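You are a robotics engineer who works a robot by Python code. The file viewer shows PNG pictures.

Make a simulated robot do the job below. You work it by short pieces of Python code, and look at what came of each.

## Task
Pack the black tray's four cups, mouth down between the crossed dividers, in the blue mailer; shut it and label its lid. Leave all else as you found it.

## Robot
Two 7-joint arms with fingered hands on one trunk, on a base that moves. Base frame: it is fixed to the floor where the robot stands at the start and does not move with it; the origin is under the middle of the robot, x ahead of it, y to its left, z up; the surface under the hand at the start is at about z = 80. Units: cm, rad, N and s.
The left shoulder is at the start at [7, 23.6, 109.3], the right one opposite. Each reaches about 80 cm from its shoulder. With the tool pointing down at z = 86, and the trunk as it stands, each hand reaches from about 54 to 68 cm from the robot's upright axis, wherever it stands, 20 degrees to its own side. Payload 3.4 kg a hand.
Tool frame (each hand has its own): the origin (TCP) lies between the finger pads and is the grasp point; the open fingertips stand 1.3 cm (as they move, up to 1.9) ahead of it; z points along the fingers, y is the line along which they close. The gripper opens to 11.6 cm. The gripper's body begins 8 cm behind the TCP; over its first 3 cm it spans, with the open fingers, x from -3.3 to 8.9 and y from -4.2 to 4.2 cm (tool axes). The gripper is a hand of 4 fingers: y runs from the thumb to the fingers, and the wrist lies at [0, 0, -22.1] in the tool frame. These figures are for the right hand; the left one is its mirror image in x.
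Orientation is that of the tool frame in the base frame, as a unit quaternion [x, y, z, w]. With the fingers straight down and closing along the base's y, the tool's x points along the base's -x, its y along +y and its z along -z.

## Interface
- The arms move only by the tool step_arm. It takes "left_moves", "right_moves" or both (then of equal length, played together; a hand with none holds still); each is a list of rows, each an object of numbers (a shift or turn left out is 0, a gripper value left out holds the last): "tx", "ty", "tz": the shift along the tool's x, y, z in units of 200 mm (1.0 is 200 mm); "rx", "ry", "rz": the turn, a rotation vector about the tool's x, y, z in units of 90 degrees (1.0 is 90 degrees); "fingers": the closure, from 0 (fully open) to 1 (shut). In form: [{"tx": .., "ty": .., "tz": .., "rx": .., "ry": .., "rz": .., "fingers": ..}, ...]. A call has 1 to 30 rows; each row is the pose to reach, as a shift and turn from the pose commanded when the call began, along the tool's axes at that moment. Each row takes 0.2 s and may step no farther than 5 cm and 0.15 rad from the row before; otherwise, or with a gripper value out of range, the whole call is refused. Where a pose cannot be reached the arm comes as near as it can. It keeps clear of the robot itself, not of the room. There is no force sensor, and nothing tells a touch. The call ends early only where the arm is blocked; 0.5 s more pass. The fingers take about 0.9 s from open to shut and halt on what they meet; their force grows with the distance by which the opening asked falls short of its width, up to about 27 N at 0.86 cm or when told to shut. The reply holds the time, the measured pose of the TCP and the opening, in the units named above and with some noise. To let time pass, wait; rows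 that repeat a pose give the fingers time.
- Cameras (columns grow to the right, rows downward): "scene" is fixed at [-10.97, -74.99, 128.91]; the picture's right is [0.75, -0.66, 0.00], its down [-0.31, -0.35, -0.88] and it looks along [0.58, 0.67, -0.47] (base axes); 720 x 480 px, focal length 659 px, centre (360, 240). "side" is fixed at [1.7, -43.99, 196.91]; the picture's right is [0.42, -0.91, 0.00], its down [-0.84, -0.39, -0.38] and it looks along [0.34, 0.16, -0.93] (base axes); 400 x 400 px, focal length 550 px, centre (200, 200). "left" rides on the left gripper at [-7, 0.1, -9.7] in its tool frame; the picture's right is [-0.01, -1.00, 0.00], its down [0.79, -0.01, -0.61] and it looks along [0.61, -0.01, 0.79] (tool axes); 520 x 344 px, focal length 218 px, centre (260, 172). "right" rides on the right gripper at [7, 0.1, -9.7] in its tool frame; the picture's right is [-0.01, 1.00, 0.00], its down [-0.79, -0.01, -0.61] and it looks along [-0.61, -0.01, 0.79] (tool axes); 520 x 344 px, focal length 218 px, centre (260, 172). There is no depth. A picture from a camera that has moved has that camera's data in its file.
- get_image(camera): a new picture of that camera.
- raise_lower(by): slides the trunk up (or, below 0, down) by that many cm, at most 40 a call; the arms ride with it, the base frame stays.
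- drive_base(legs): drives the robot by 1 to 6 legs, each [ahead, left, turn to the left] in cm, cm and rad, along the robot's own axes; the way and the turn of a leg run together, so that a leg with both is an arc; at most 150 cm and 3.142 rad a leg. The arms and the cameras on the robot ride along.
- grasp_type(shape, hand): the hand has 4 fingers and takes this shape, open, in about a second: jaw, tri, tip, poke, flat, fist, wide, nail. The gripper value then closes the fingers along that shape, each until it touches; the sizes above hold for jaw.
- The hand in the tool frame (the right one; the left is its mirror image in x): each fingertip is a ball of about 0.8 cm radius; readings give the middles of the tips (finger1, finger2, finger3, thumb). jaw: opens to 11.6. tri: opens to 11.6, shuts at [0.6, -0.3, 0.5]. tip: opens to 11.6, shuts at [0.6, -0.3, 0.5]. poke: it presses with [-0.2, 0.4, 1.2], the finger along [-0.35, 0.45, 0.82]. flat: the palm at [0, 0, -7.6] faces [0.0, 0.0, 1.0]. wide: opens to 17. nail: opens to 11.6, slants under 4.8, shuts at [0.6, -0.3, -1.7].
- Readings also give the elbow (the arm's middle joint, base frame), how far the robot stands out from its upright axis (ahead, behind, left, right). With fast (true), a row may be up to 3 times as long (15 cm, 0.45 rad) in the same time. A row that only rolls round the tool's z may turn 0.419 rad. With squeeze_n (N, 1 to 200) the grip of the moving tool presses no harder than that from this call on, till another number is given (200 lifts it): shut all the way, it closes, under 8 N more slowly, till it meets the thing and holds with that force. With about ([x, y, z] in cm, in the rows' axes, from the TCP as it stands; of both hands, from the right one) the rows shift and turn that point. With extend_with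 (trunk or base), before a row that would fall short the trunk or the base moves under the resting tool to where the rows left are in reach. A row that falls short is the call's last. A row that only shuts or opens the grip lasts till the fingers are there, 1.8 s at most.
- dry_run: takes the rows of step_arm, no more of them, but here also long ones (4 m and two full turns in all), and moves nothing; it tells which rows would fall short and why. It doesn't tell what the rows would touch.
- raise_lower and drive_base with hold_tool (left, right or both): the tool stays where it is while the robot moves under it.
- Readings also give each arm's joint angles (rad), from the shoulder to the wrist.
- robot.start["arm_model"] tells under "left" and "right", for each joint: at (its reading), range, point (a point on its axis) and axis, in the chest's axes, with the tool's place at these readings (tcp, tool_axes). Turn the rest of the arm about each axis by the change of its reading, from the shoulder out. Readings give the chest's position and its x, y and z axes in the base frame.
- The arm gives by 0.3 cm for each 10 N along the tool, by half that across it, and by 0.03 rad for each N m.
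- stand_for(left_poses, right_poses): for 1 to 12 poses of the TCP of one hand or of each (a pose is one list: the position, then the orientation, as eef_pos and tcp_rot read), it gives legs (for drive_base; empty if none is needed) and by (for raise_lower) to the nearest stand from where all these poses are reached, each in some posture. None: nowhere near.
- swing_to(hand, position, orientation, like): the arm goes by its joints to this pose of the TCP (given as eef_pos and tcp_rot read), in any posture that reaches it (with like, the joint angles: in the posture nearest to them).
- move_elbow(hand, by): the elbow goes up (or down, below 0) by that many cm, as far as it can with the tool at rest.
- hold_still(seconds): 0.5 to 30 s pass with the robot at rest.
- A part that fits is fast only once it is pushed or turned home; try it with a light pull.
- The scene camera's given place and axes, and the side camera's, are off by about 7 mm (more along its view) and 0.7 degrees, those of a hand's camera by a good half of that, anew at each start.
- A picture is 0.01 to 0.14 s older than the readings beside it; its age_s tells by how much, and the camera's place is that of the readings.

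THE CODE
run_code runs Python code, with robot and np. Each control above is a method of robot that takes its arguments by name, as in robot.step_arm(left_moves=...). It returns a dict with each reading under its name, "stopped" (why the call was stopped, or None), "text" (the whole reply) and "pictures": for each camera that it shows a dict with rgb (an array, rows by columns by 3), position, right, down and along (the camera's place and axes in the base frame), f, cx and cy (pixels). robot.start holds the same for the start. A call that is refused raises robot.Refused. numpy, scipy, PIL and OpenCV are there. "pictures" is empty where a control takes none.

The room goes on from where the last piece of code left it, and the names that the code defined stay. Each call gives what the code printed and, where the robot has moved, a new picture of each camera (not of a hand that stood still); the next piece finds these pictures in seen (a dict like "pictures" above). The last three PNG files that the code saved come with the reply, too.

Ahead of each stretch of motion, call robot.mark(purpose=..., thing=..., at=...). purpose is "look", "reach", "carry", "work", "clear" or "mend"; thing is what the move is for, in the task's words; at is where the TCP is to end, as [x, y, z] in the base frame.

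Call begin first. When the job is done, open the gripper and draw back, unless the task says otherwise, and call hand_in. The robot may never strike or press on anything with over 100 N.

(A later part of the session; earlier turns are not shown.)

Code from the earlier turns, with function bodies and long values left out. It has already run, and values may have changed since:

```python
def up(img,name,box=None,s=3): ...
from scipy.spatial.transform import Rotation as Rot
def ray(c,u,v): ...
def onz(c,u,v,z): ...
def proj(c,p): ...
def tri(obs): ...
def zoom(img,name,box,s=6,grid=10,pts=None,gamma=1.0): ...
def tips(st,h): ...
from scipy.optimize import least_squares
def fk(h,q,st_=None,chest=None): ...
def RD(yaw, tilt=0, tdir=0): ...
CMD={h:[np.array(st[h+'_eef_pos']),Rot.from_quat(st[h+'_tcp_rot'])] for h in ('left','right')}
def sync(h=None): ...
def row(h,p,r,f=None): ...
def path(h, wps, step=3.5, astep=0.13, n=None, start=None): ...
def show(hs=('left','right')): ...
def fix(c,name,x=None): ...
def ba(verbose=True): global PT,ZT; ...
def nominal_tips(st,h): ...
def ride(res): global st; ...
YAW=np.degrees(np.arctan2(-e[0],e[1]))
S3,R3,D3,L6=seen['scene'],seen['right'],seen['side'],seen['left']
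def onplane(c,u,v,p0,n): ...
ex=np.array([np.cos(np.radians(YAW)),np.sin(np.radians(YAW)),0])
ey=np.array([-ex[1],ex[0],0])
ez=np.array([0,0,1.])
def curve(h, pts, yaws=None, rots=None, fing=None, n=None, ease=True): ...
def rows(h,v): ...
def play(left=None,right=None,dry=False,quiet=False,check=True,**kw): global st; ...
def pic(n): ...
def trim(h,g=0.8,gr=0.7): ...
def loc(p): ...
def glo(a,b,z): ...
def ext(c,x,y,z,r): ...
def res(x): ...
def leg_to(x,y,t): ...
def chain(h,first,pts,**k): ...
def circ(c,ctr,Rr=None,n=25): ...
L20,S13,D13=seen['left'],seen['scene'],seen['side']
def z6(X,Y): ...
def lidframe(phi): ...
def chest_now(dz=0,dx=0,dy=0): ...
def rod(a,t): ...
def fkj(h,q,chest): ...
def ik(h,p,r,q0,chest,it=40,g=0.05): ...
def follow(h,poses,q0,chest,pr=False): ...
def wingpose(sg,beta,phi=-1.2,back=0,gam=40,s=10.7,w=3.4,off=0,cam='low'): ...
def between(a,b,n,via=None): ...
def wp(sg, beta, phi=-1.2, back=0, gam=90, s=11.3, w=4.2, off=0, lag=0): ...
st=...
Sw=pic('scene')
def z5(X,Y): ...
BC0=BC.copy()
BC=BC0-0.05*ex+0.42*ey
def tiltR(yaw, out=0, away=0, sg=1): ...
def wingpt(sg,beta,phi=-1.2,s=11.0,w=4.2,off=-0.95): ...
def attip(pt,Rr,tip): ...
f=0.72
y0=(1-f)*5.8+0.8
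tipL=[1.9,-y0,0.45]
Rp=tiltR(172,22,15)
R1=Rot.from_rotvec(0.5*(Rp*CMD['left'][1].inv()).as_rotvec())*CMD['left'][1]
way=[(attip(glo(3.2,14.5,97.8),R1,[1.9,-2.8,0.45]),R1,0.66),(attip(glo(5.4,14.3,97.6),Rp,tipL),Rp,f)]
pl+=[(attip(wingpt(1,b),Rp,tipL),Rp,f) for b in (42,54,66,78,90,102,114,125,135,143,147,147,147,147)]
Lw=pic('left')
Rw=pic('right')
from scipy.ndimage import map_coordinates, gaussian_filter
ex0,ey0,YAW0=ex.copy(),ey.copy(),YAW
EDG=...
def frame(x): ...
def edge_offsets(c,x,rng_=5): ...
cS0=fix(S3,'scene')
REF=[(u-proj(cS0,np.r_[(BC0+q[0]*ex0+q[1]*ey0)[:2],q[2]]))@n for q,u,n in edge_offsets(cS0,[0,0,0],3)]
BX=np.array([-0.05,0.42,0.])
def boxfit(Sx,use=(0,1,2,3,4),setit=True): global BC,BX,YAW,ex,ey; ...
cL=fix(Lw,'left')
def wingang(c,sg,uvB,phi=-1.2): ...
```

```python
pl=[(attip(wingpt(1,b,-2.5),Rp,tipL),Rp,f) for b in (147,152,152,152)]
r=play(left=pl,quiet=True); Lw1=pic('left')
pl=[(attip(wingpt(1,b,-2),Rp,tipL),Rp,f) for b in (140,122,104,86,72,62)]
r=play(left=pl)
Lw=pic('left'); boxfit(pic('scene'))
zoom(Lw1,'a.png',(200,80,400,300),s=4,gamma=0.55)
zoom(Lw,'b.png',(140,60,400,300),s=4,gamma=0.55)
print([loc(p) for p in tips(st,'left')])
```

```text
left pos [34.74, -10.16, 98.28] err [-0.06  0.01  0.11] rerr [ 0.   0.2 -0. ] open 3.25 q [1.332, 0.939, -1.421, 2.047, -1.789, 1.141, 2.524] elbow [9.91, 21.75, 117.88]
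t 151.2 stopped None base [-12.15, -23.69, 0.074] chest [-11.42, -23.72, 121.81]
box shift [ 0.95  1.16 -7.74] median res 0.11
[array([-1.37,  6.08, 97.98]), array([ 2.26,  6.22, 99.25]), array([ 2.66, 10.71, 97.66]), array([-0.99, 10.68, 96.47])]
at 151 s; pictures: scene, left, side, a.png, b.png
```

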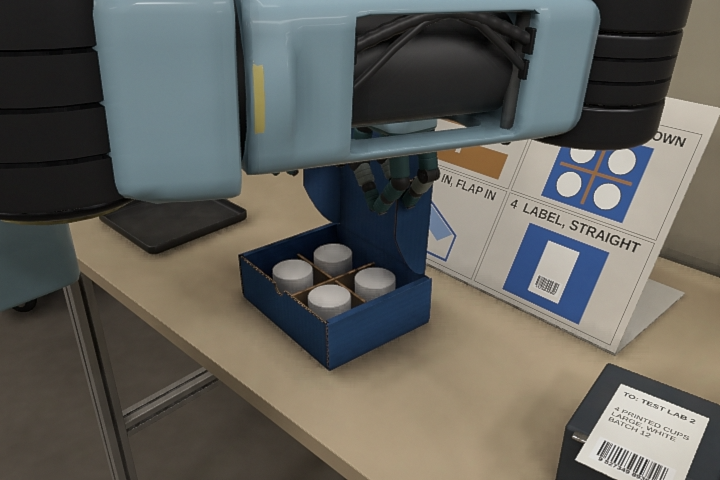

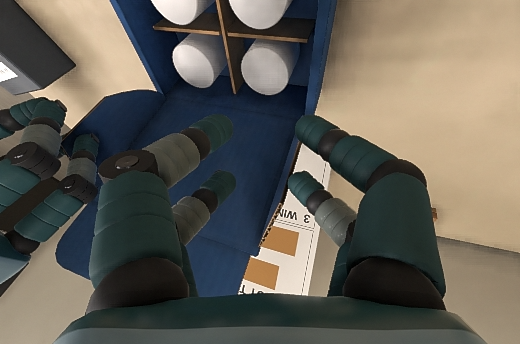

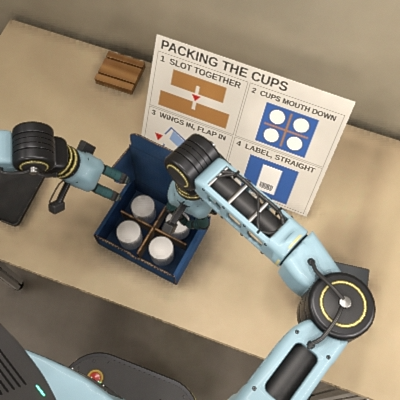

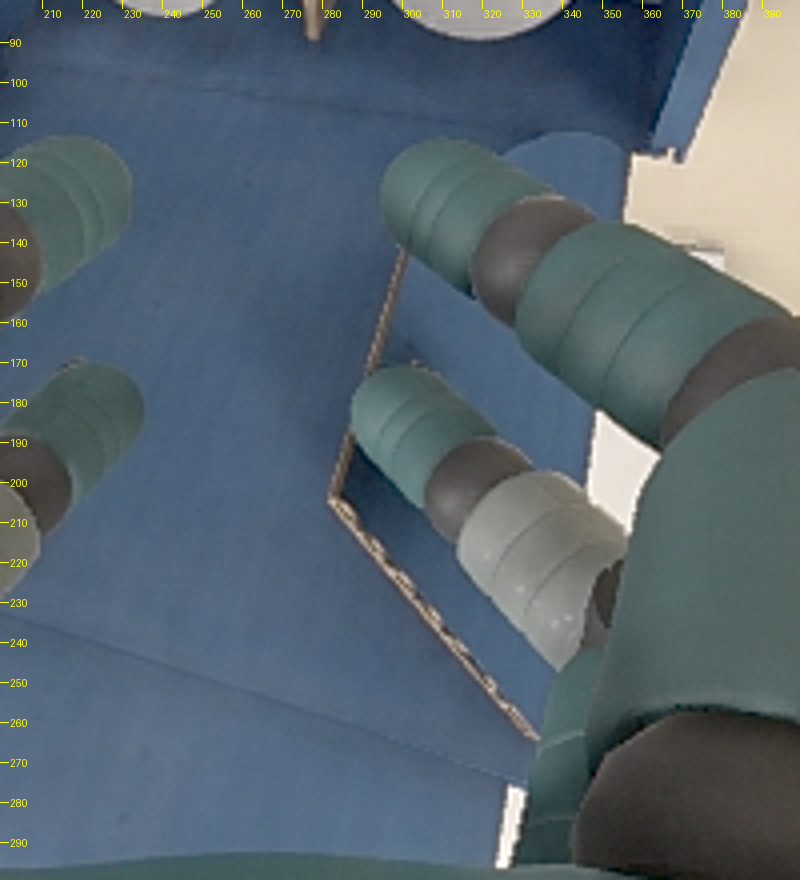

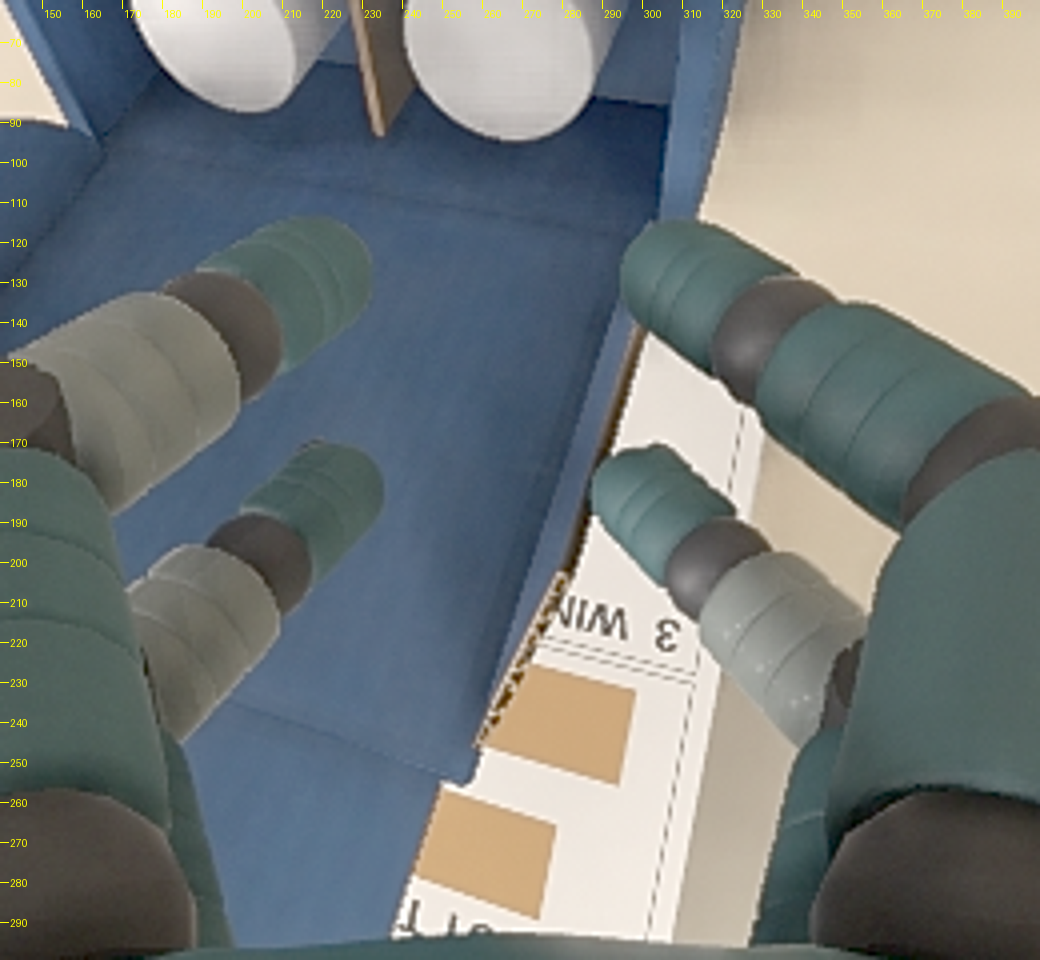

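```python
cL=fix(Lw,'left')
print('root top',loc(onz(cL,259.5,246,100.75)),'B',loc(onz(cL,280,203,98.8)),wingang(cL,1,(280,203),np.arange(-8,8,0.5)))
print('R tips',[loc(p) for p in tips(st,'right')])
Rw=pic('right')
zoom(Rw,'a.png',(200,0,520,300),s=3.5,gamma=0.55)
zoom(seen['scene'],'b.png',(225,160,450,390),s=5,gamma=0.6)
zoom(seen['side'],'c.png',(50,120,240,300),s=6,gamma=0.7)
```

```text
root top [  8.03   8.79 100.75] B [ 3.76  9.88 98.8 ] [ 0.2 77.  -3.5]
R tips [array([ 0.24, -7.99, 98.05]), array([ 4.17, -8.05, 97.84]), array([ 3.99, -9.39, 97.87]), array([ 0.17, -8.9 , 98.02])]
at 151 s; pictures: a.png, b.png, c.png
```

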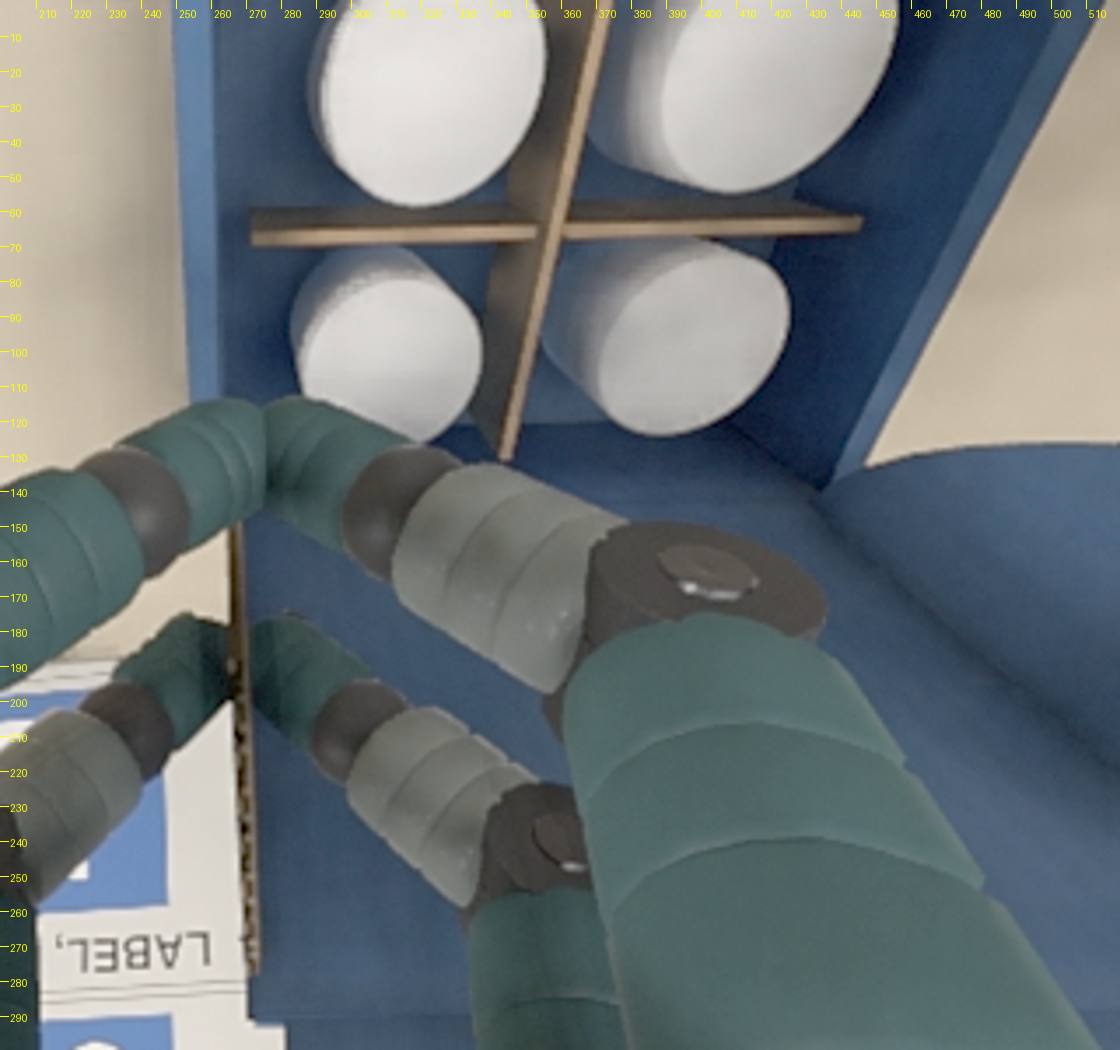

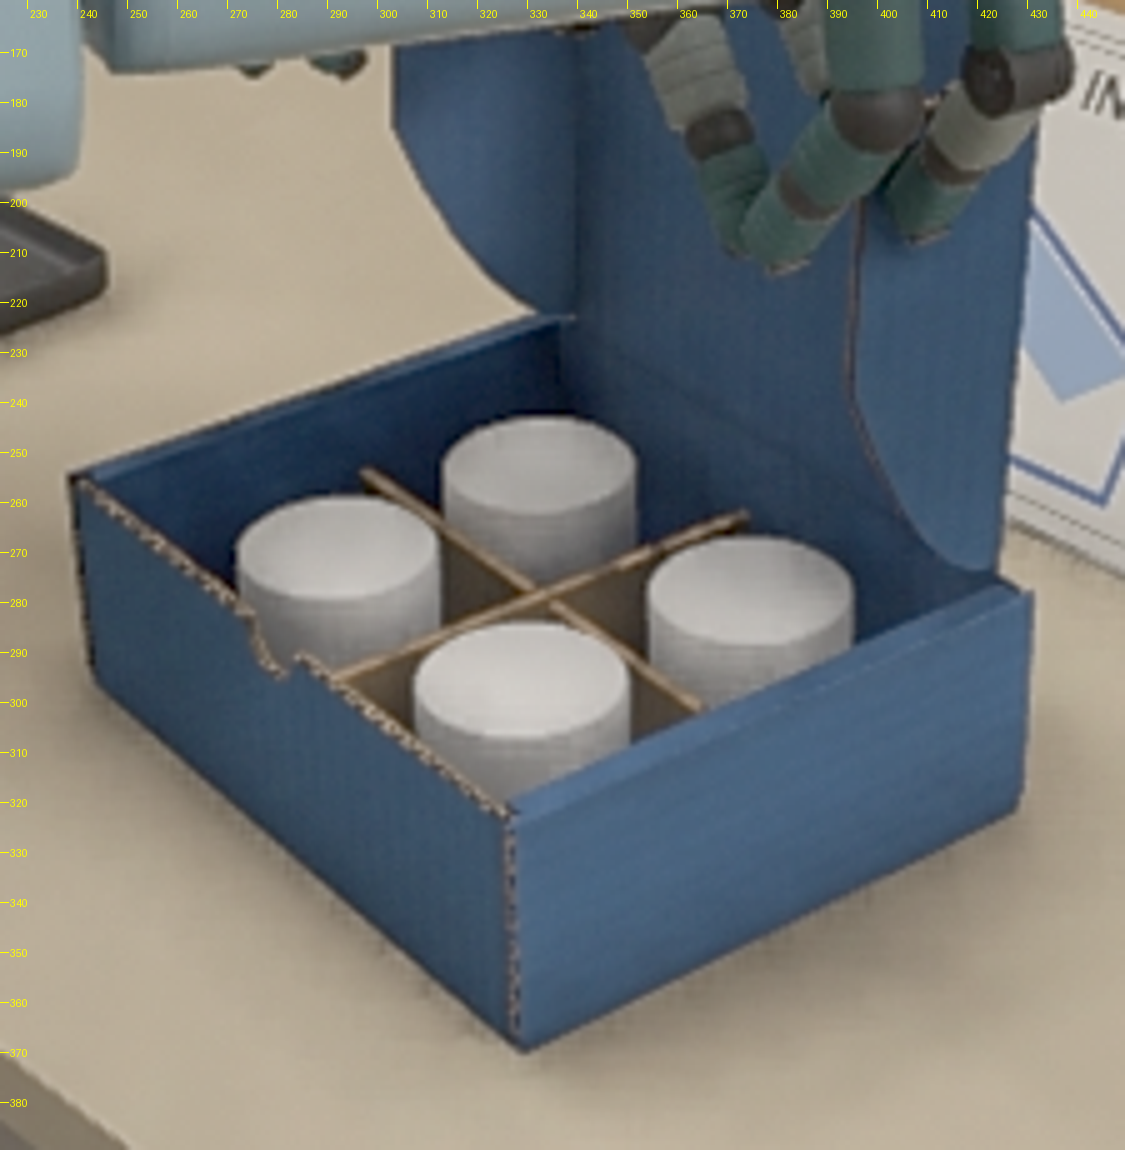

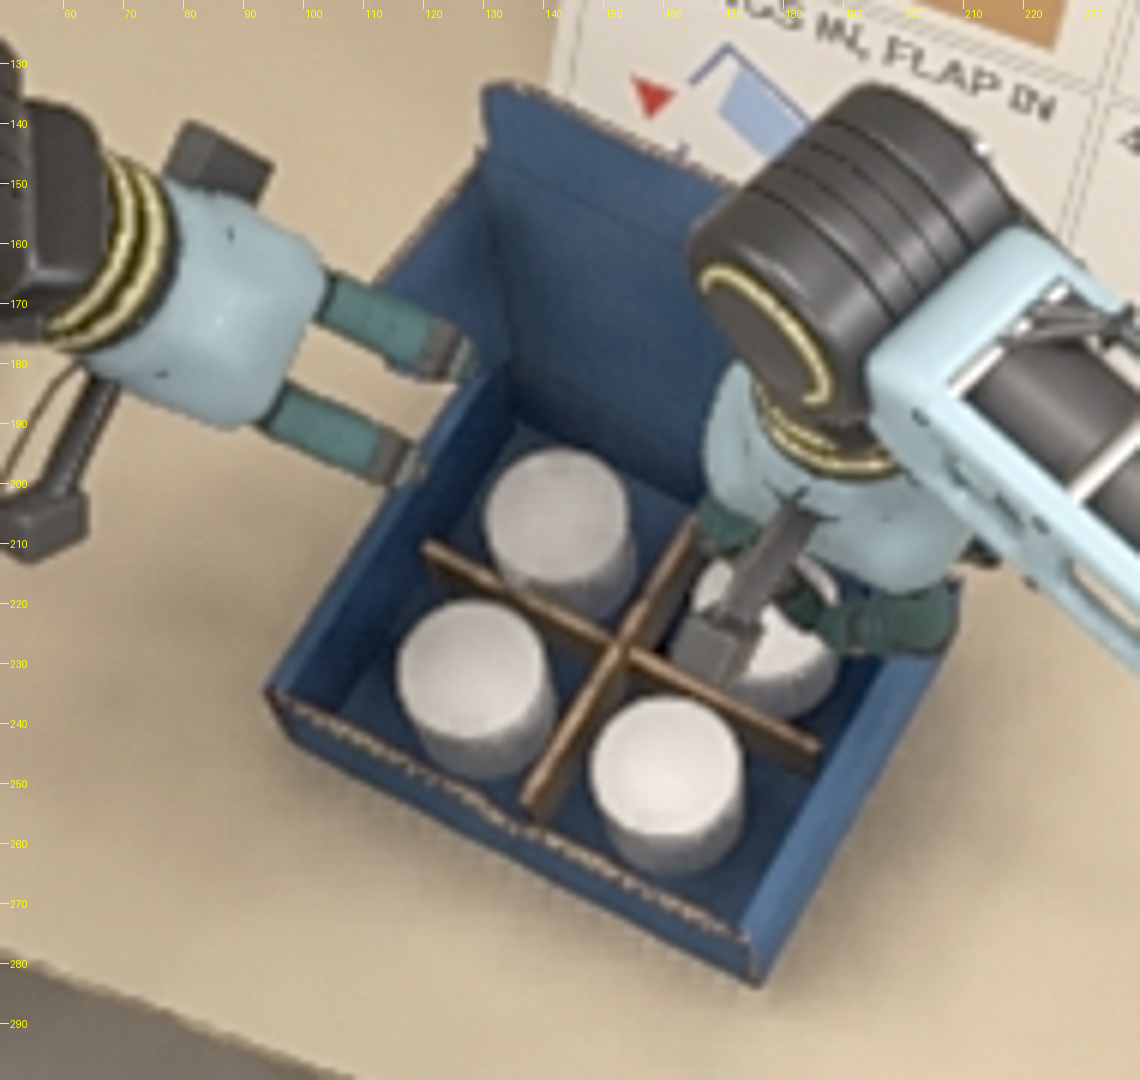

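```python
for dx,dz in ((0,0),(-10,0),(0,-10),(-10,-10),(-14,-15),(0,8)):
    ch=(np.array(st['chest position'])+dx*ex0+dz*ez,np.array(st['chest axes']).T)
    for sg,h in ((1,'left'),(-1,'right')):
        seq=[wp(sg,95,p) for p in (-3,-3,10,20,30,40,48)]
        a=follow(h,seq,st[h+'_joint angles'],ch); q=a[3][-1]
        print(dx,dz,h,a[:3],q.round(2),'elb',loc(fkj(h,q,ch)[2][3]))
pL=[wp(1,80,-3)]+[wp(1,95,p) for p in (-3,10,20,25,30,35,40,44,48)]
pR=[wp(-1,92,-3)]+[wp(-1,95,p) for p in (-3,10,20,25,30,35,40,44,48)]
play(left=[x+(1,) for x in pL],dry=True); play(right=[x+(1,) for x in pR],dry=True)
print(loc(st['chest position']))
```

```text
0 0 left (np.float64(0.0), np.int64(5), np.float64(0.45)) [ 0.76  0.89 -1.51  2.4  -2.86  1.4   3.  ] elb [-30.16  37.77 107.63]
0 0 right (np.float64(0.27), np.int64(4), np.float64(0.0)) [ 1.43  0.32 -2.11  2.22  0.41 -1.72  0.75] elb [ -8.3  -32.82 116.76]
-10 0 left (np.float64(0.0), np.int64(5), np.float64(0.141)) [ 0.91  0.78 -1.45  2.06 -2.86  1.2   3.  ] elb [-36.15  34.69 108.81]
-10 0 right (np.float64(0.43), np.int64(6), np.float64(0.0)) [ 1.31  0.43 -1.89  1.95  0.36 -1.5   0.42] elb [-19.23 -37.   114.39]
0 -10 left (np.float64(0.0), np.int64(7), np.float64(0.078)) [ 0.84  0.85 -1.26  2.51 -2.86  1.63  2.97] elb [-28.1   37.49  99.05]
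0 -10 right (np.float64(0.12), np.int64(4), np.float64(0.0)) [ 1.95  0.25 -2.09  2.39  0.88 -1.59  0.88] elb [ -9.1  -31.02 120.54]
-10 -10 left (np.float64(0.1), np.int64(7), np.float64(0.0)) [ 1.01  0.8  -1.25  2.21 -2.72  1.4   2.86] elb [-35.12  35.32 101.2 ]
-10 -10 right (np.float64(0.3), np.int64(6), np.float64(0.0)) [ 1.72  0.43 -1.94  2.1   0.71 -1.5   0.47] elb [-18.28 -36.84 114.59]
-14 -15 left (np.float64(0.16), np.int64(7), np.float64(0.108)) [ 1.28  0.77 -1.33  2.08 -2.51  1.35  2.84] elb [-36.52  34.57 101.16]
-14 -15 right (np.float64(0.19), np.int64(6), np.float64(0.047)) [ 1.81  0.44 -1.86  1.99  0.85 -1.44  0.32] elb [-22.7  -37.75 112.11]
0 8 left (np.float64(0.0), np.int64(5), np.float64(0.709)) [ 0.55  0.84 -1.48  2.23 -2.86  1.26  3.  ] elb [-32.63  36.55 112.52]
0 8 right (np.float64(0.35), np.int64(6), np.float64(0.0)) [ 0.96  0.42 -1.94  2.01  0.   -1.66  0.51] elb [-13.48 -36.04 114.07]
left hand would fall short: row 9, 10 (row 9: joint 5, 7 at its end (1 is at the shoulder); short by 1.0 cm and 0.07 rad; another posture of the arm reaches the last pose; with extend_with the robot looks for a place from which the rows are in reach)
left fingertips at the last pose, as now bent (base frame): [[28.1, -12.6, 88.2], [30.7, -12.4, 91.0], [30.7, -7.6, 90.7], [28.1, -7.7, 87.9]]
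every row is in reach
right fingertips at the last pose, as now bent (base frame): [[27.3, -25.8, 88.2], [29.9, -26.3, 90.9], [29.7, -27.6, 90.8], [27.2, -26.7, 88.1]]
[-44.85  -7.59 121.81]
at 151 s; pictures: scene, side
```

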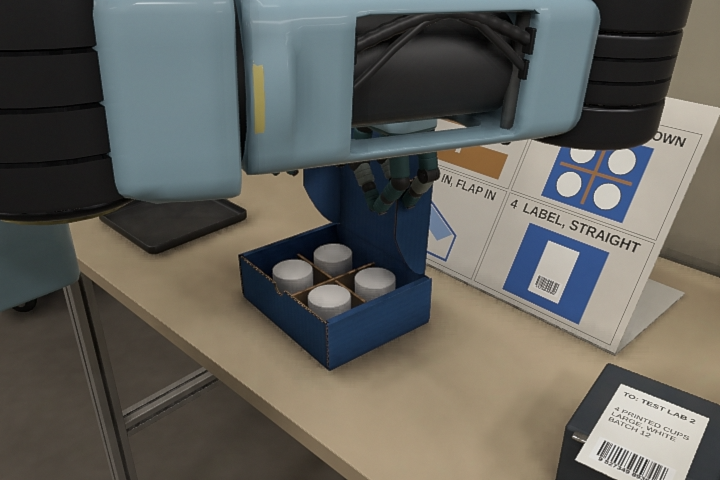

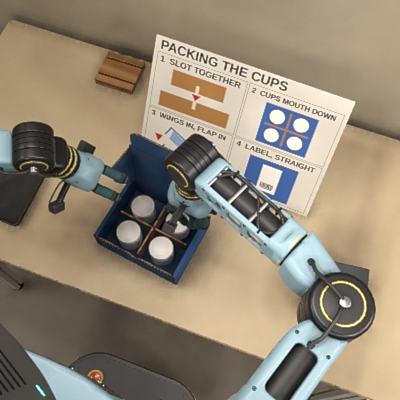

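```python
def wp2(sg,beta,phi,lean=0,lag=0,gam=90,s=11.3,w=4.2,back=0,off=0):
    p,r=wp(sg,beta,phi,back=0,gam=gam,s=s,w=w,lag=lag,off=off)
    tipl=np.array([1.9*sg,0,0.4]); pt=p+r.apply(tipl)
    xa=r.as_matrix()[:,0]; k=1 if Rot.from_rotvec(xa*0.1).apply(-r.as_matrix()[:,2])@ey*sg>-r.as_matrix()[:,2]@ey*sg else -1
    r2=Rot.from_rotvec(xa*k*np.radians(lean))*r
    return pt-r2.apply(tipl+[0,0,back]),r2
for lean,lag,gam in ((0,8,90),(8,0,90),(8,8,90),(8,6,95),(12,8,94)):
    pL=[wp2(1,80,-3,lean,0,90)]+[wp2(1,95,p,lean,lag,gam) for p in (-3,10,20,30,35,40,43,46,49,52)]
    t=robot.dry_run(left_moves=rows('left',[x+(1,) for x in pL]))['text']; print(lean,lag,gam,t[:150].split('\n')[0])
```

```text
0 8 90 left hand would fall short: row 8, 9, 10, 11 (row 8: joint 5, 7 at its end (1 is at the shoulder); short by 0.4 cm and 0.035 rad; another posture of t
8 0 90 left hand would fall short: row 8, 9, 10, 11 (row 8: joint 5, 7 at its end (1 is at the shoulder); short by 0.5 cm and 0.035 rad; another posture of t
8 8 90 left hand would fall short: row 9, 10, 11 (row 9: joint 5, 7 at its end (1 is at the shoulder); short by 0.9 cm and 0.07 rad; another posture of the a
8 6 95 left hand would fall short: row 10, 11 (row 10: joint 5, 7 at its end (1 is at the shoulder); short by 0.7 cm and 0.052 rad; another posture of the ar
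12 8 94 left hand would fall short: row 10, 11 (row 10: joint 5 at its end (1 is at the shoulder); short by 0.7 cm and 0.052 rad; another posture of the arm r
at 151 s; pictures: scene, side
```

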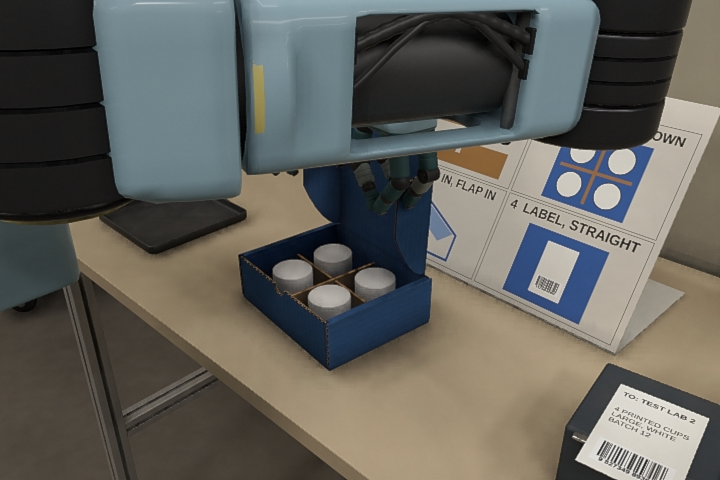

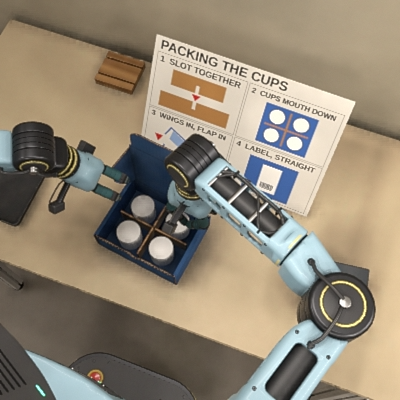

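```python
for lean,lag,gam in ((16,6,96),(20,6,96),(20,0,98),(16,10,98)):
    ph=(-3,10,20,30,35,40,43,46,49,52)
    pL=[wp2(1,80,-3,lean,0,88)]+[wp2(1,95,p,lean,lag,gam) for p in ph]
    pR=[wp2(-1,92,-3)]+[wp2(-1,95,p,0,0,90+(gam-90)*max(0,p)/50) for p in ph]
    t=robot.dry_run(left_moves=rows('left',[x+(1,) for x in pL]),right_moves=rows('right',[x+(1,) for x in pR]))['text']; print(lean,lag,gam,t[:200].split('\n')[0])
p,r_=CMD['right']; tipR=p+r_.apply([-1.9,0,0.4]); print('right pinch',loc(tipR),'meas',loc(tips(st,'right')[1:3].mean(0)),'model',loc(wingpt(-1,91,-3.5,11.3,4.2,0)))
cR=fix(Rw,'right')
zoom(Rw,'a.png',(230,130,330,300),s=6,gamma=0.55,pts=[proj(cR,wingpt(-1,91,-3.5,s,w,0)) for s,w in ((12.3,5.35),(14.25,0),(6.6,5.35),(14.93,0))])
```

```text
16 6 96 left hand would fall short: row 11 (row 11: joint 5 at its end (1 is at the shoulder); short by 0.8 cm and 0.052 rad; another posture of the arm reaches the last pose; with extend_with the robot looks
20 6 96 every row is in reach
20 0 98 every row is in reach
16 10 98 every row is in reach
right pinch [ 3.98 -8.79 97.88] meas [ 4.08 -8.72 97.86] model [ 4.12 -8.68 98.04]
at 151 s; pictures: scene, side, a.png
```

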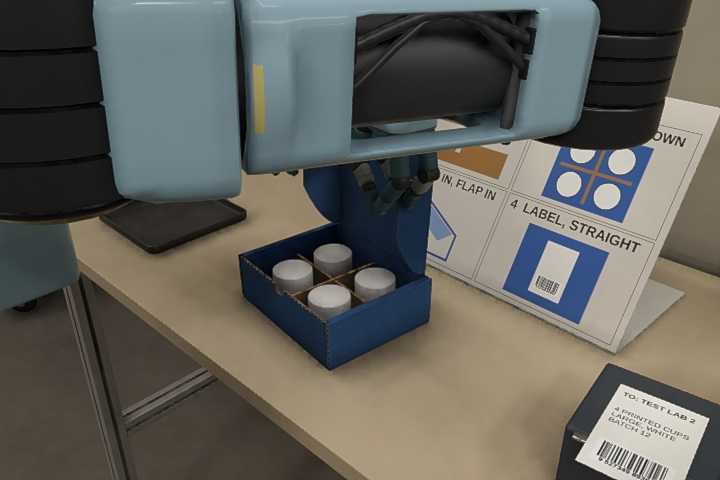

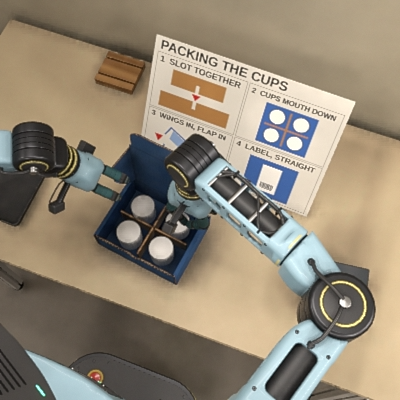

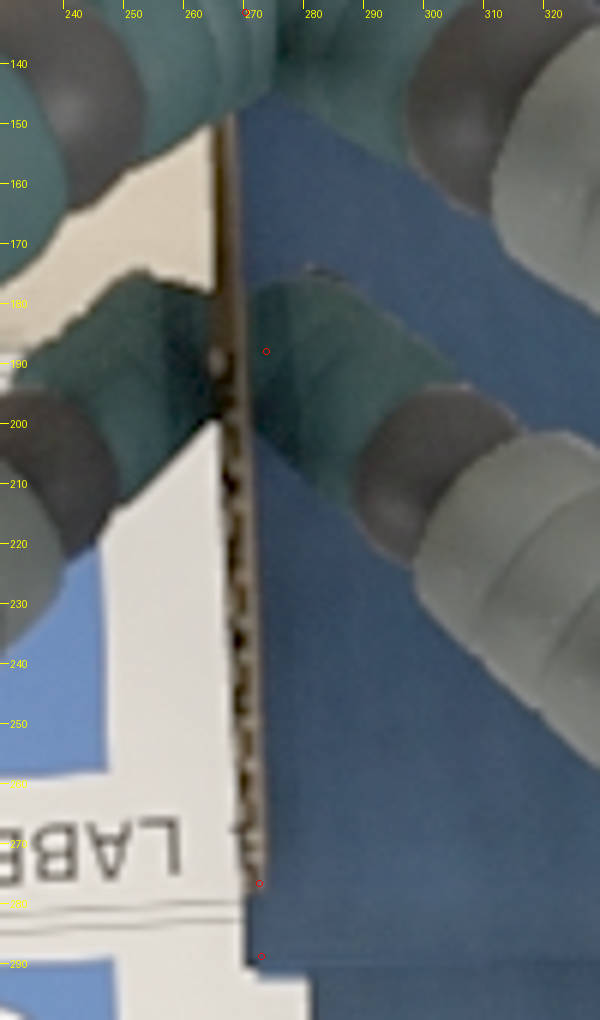

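```python
robot.mark(purpose="reach",thing="the left wing",at=[float(v) for v in wp2(1,78,-3.5,20)[0]])
g=wp2(1,78,-3.5,20,0,92,s=11.1)
r=play(left=path('left',[(g[0],g[1],0.76,0.8)]),quiet=True)
r=play(left=path('left',[(None,None,1.0,1,1)]),squeeze_n=14)
print(st['left_fingertips'])
robot.mark(purpose="work",thing="hold the wings in and bring the lid down",at=[float(v) for v in wp2(1,96,49,20,6,96)[0]])
def swing(ph,bL,bR):
    gam=90+6*max(0,ph)/49
    return wp2(1,bL,ph,20,6*(bL-78)/19,92+4*max(0,ph)/49,s=11.1)+(1.0,), wp2(-1,bR,ph,0,0,gam,s=11.15,w=4.3)+(1.0,)
seq=[swing(-3,82,92),swing(-1.5,88,94),swing(1,93,96),swing(5,97,98),swing(10,97,98),swing(15,97,98),swing(20,97,98),swing(24,97,98),swing(25,97,98)]
r=play(left=[a for a,b in seq],right=[b for a,b in seq])
boxfit(pic('scene'),setit=False)
```

```text
left pos [36.7, -8.73, 98.3] err [-0.07 -0.03 -0.08] rerr [ 0.1 -0.   0. ] open 0.0 q [1.395, 0.653, -1.4, 1.461, -1.358, 1.536, 2.047] elbow [15.64, 16.18, 118.19]
t 154.9 stopped None base [-12.15, -23.69, 0.074] chest [-11.35, -23.71, 121.81]
[[-1.87, 0.64, 0.31], [1.92, 0.52, 0.44], [1.82, -0.84, 0.37], [-1.94, -0.31, 0.21]]
left pos [31.44, -10.05, 94.56] err [-0.06  0.16  0.09] rerr [ 0.  -0.1 -0.1] open 0.0 q [1.272, 1.033, -1.525, 2.189, -1.963, 1.0, 2.606] elbow [7.73, 23.51, 117.29]
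right pos [30.43, -26.28, 94.82] err [-0.06  0.13  0.35] rerr [ 0.1 -0.3 -0.3] open 0.0 q [1.484, 0.527, -1.717, 2.128, 1.018, -1.515, 0.347] elbow [22.37, -56.48, 119.48]
t 157.4 stopped None base [-12.15, -23.69, 0.074] chest [-11.65, -23.56, 122.1]
box shift [ 0.8   1.45 -8.12] median res 0.13
at 157 s; pictures: scene, right, left, side
```

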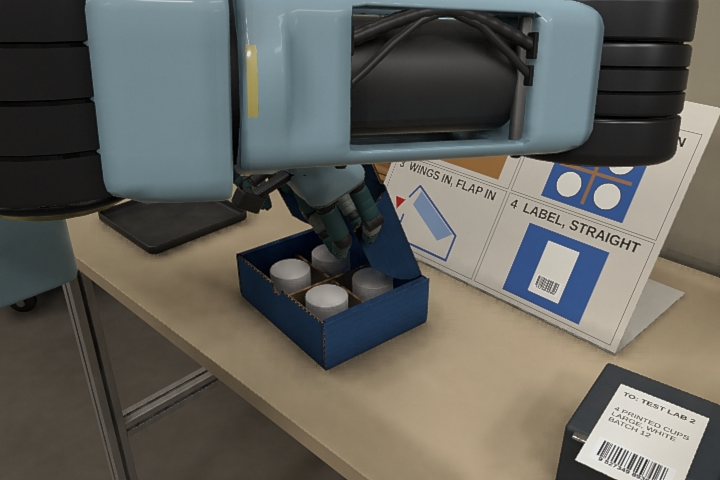

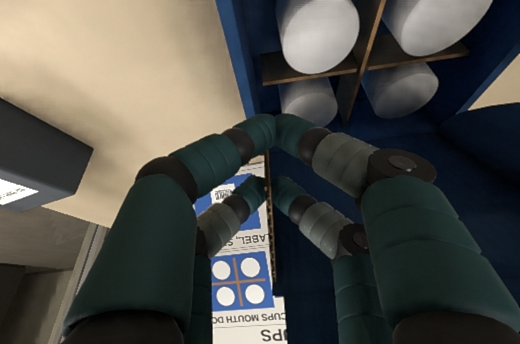

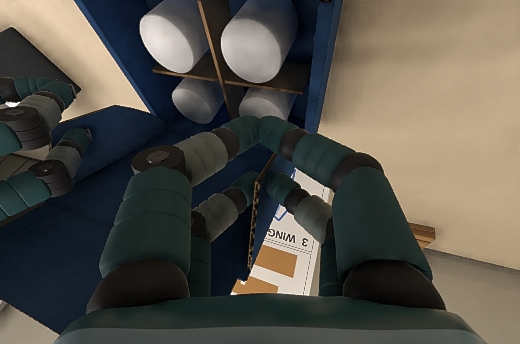

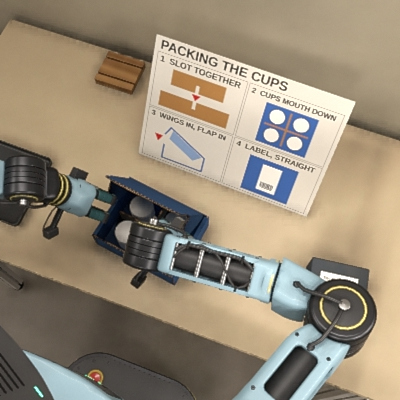

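```python
Lw,Rw=seen['left'],seen['right']; boxfit(seen['scene'])
cL=fix(Lw,'left');cR=fix(Rw,'right')
OUT=[(0.5,0.9),(1.1,1.9),(2.0,2.85),(3.9,4.1),(6.6,5.35),(12.3,5.35),(14.25,0)]
def wo(c,sg,b,ph): return [proj(c,wingpt(sg,b,ph,s,w,0)) for s,w in OUT]
def rim(c,sg): return [proj(c,glo(x,sg*9.2,86.5)) for x in np.arange(-7,7.6,1.2)]
print('L pinch',loc(tips(st,'left')[1:3].mean(0)),'R pinch',loc(tips(st,'right')[1:3].mean(0)))
zoom(Lw,'a.png',(90,0,370,300),s=4,gamma=0.5,pts=wo(cL,1,97,24)+wo(cL,-1,95,24)+rim(cL,1)+rim(cL,-1))
zoom(Rw,'b.png',(190,0,520,300),s=3.6,gamma=0.5,pts=wo(cR,1,97,24)+wo(cR,-1,95,24)+rim(cR,1)+rim(cR,-1))
zoom(seen['scene'],'c.png',(320,160,450,320),s=7,gamma=0.5,pts=wo(fix(seen['scene'],'scene'),-1,95,24))
```

```text
box shift [ 0.8   1.45 -8.11] median res 0.12
L pinch [-0.79  8.26 94.82] R pinch [-0.82 -8.4  95.11]
at 157 s; pictures: a.png, b.png, c.png
```

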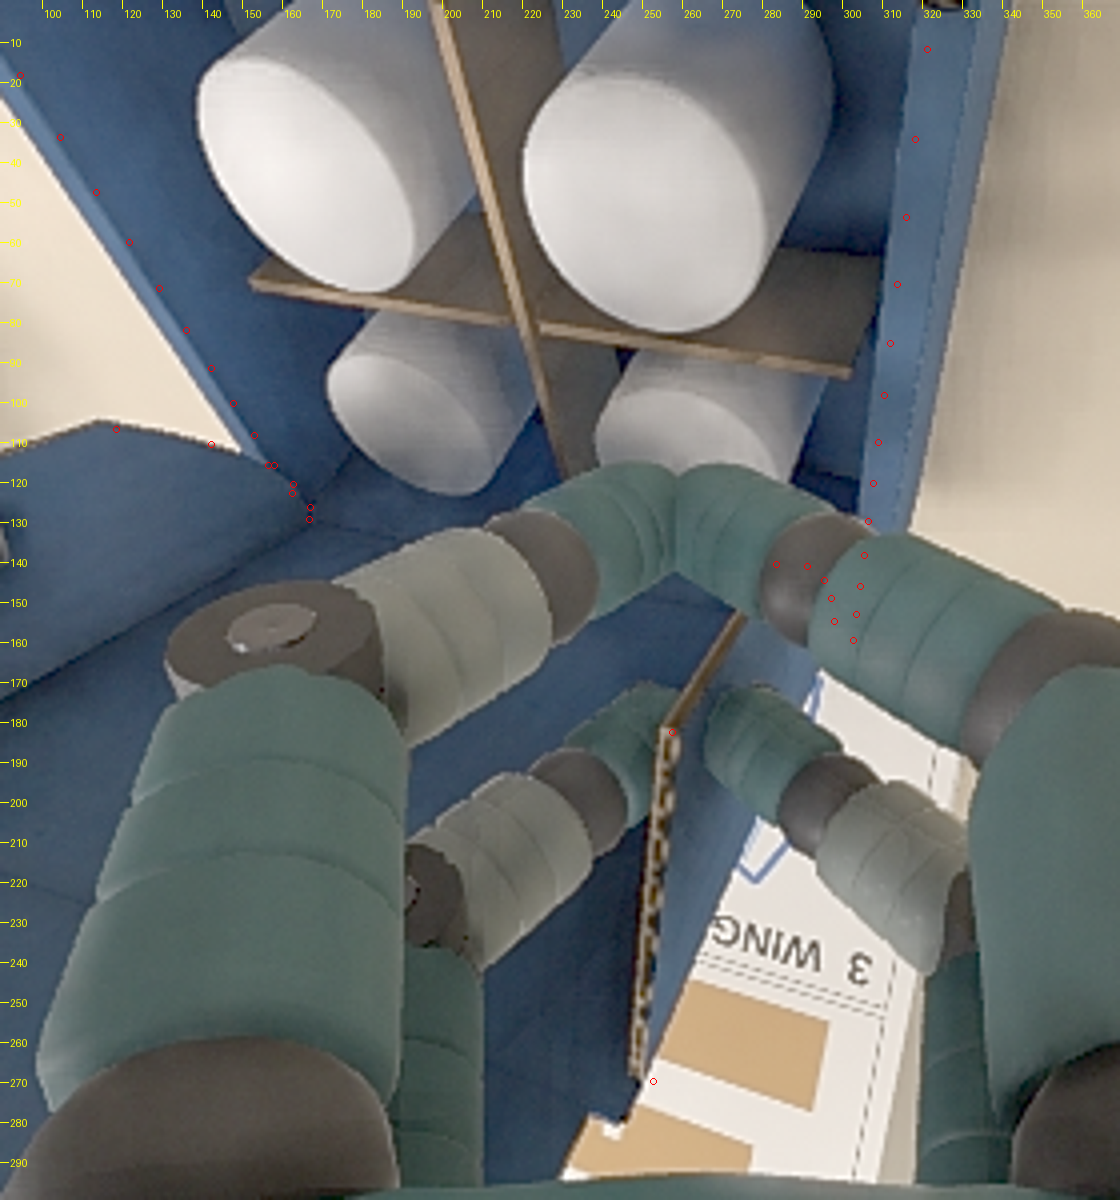

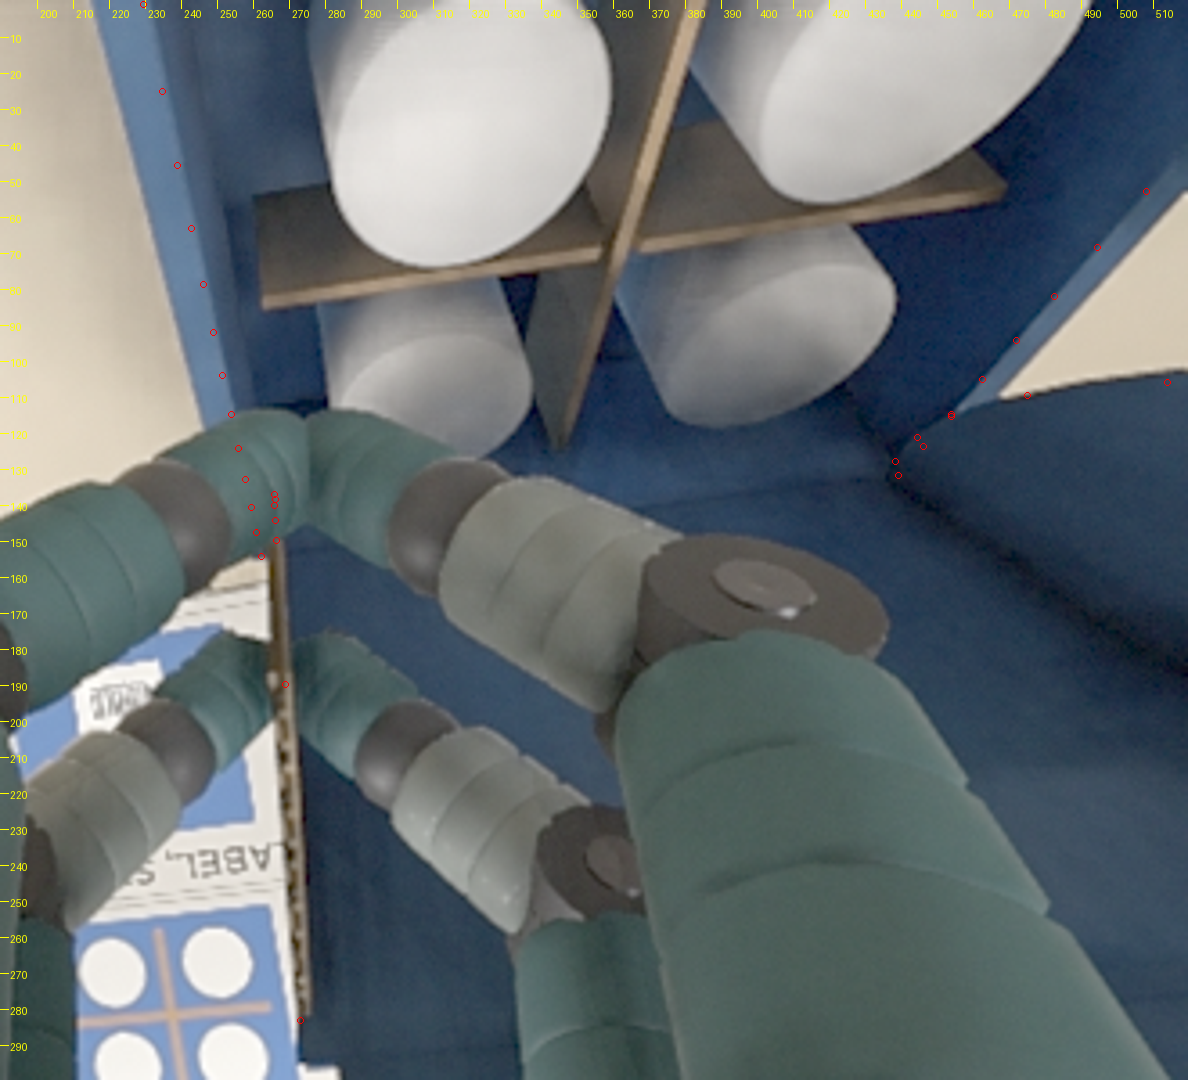

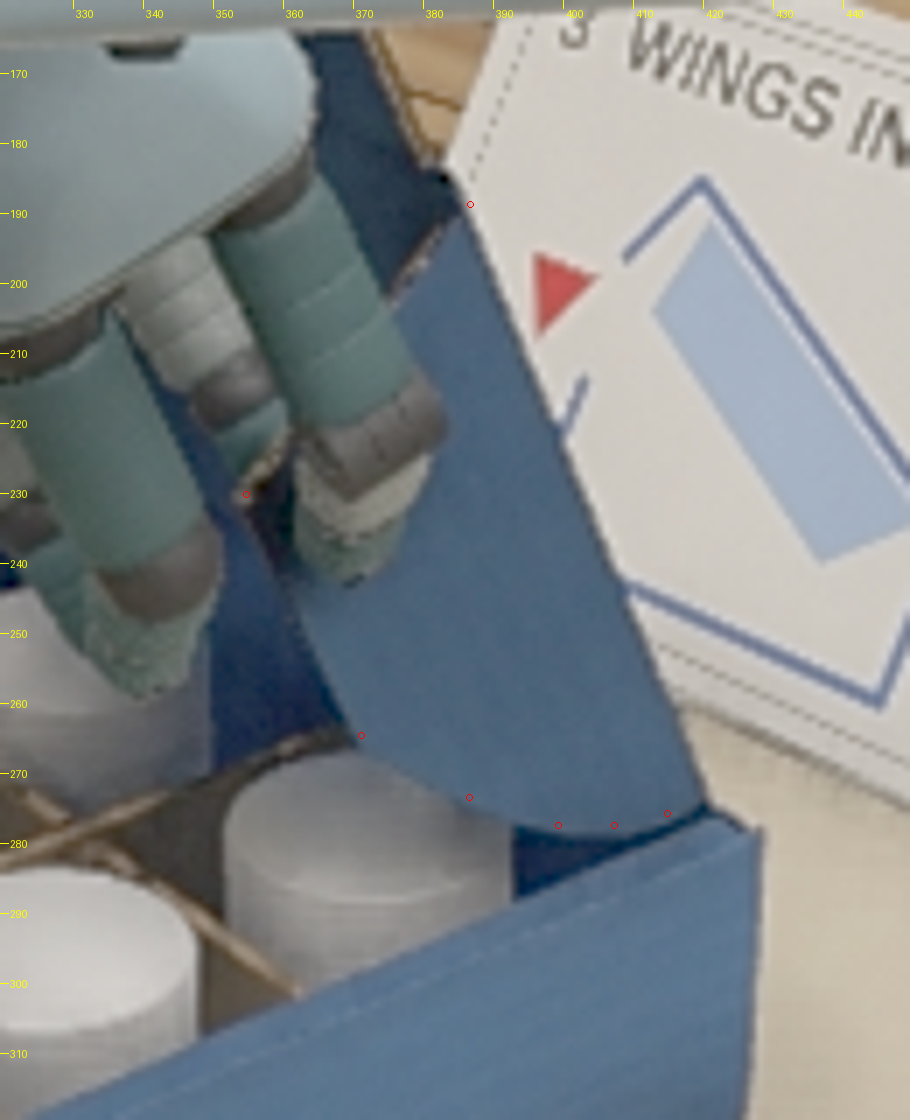

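```python
seq=[swing(p,98,97.5) for p in (27,31,35,39,43,47,50,51)]
r=play(left=[a for a,b in seq],right=[b for a,b in seq])
Sx=pic('scene'); boxfit(Sx)
print('L pinch',loc(tips(st,'left')[1:3].mean(0)),'R pinch',loc(tips(st,'right')[1:3].mean(0)))
zoom(Sx,'c.png',(225,160,450,390),s=5,gamma=0.5,pts=wo(fix(Sx,'scene'),-1,95,50))
```

```text
left pos [28.66, -9.86, 89.18] err [-0.24 -0.01  0.  ] rerr [-0.1  0.1  0.1] open 0.0 q [0.147, 1.035, -0.826, 2.356, -2.859, 0.813, 2.578] elbow [-3.66, 23.36, 106.43]
right pos [27.8, -25.88, 89.33] err [0.03 0.12 0.17] rerr [ 0.2 -0.3  0.2] open 0.0 q [1.375, 0.342, -2.047, 2.211, 0.414, -1.702, 0.74] elbow [22.87, -51.84, 115.51]
t 159.7 stopped None base [-12.15, -23.69, 0.074] chest [-11.68, -23.6, 121.75]
box shift [ 0.83  1.74 -8.22] median res 0.21
L pinch [-3.85  8.   90.19] R pinch [-3.7  -8.44 90.32]
at 160 s; pictures: scene, right, left, side, c.png
```

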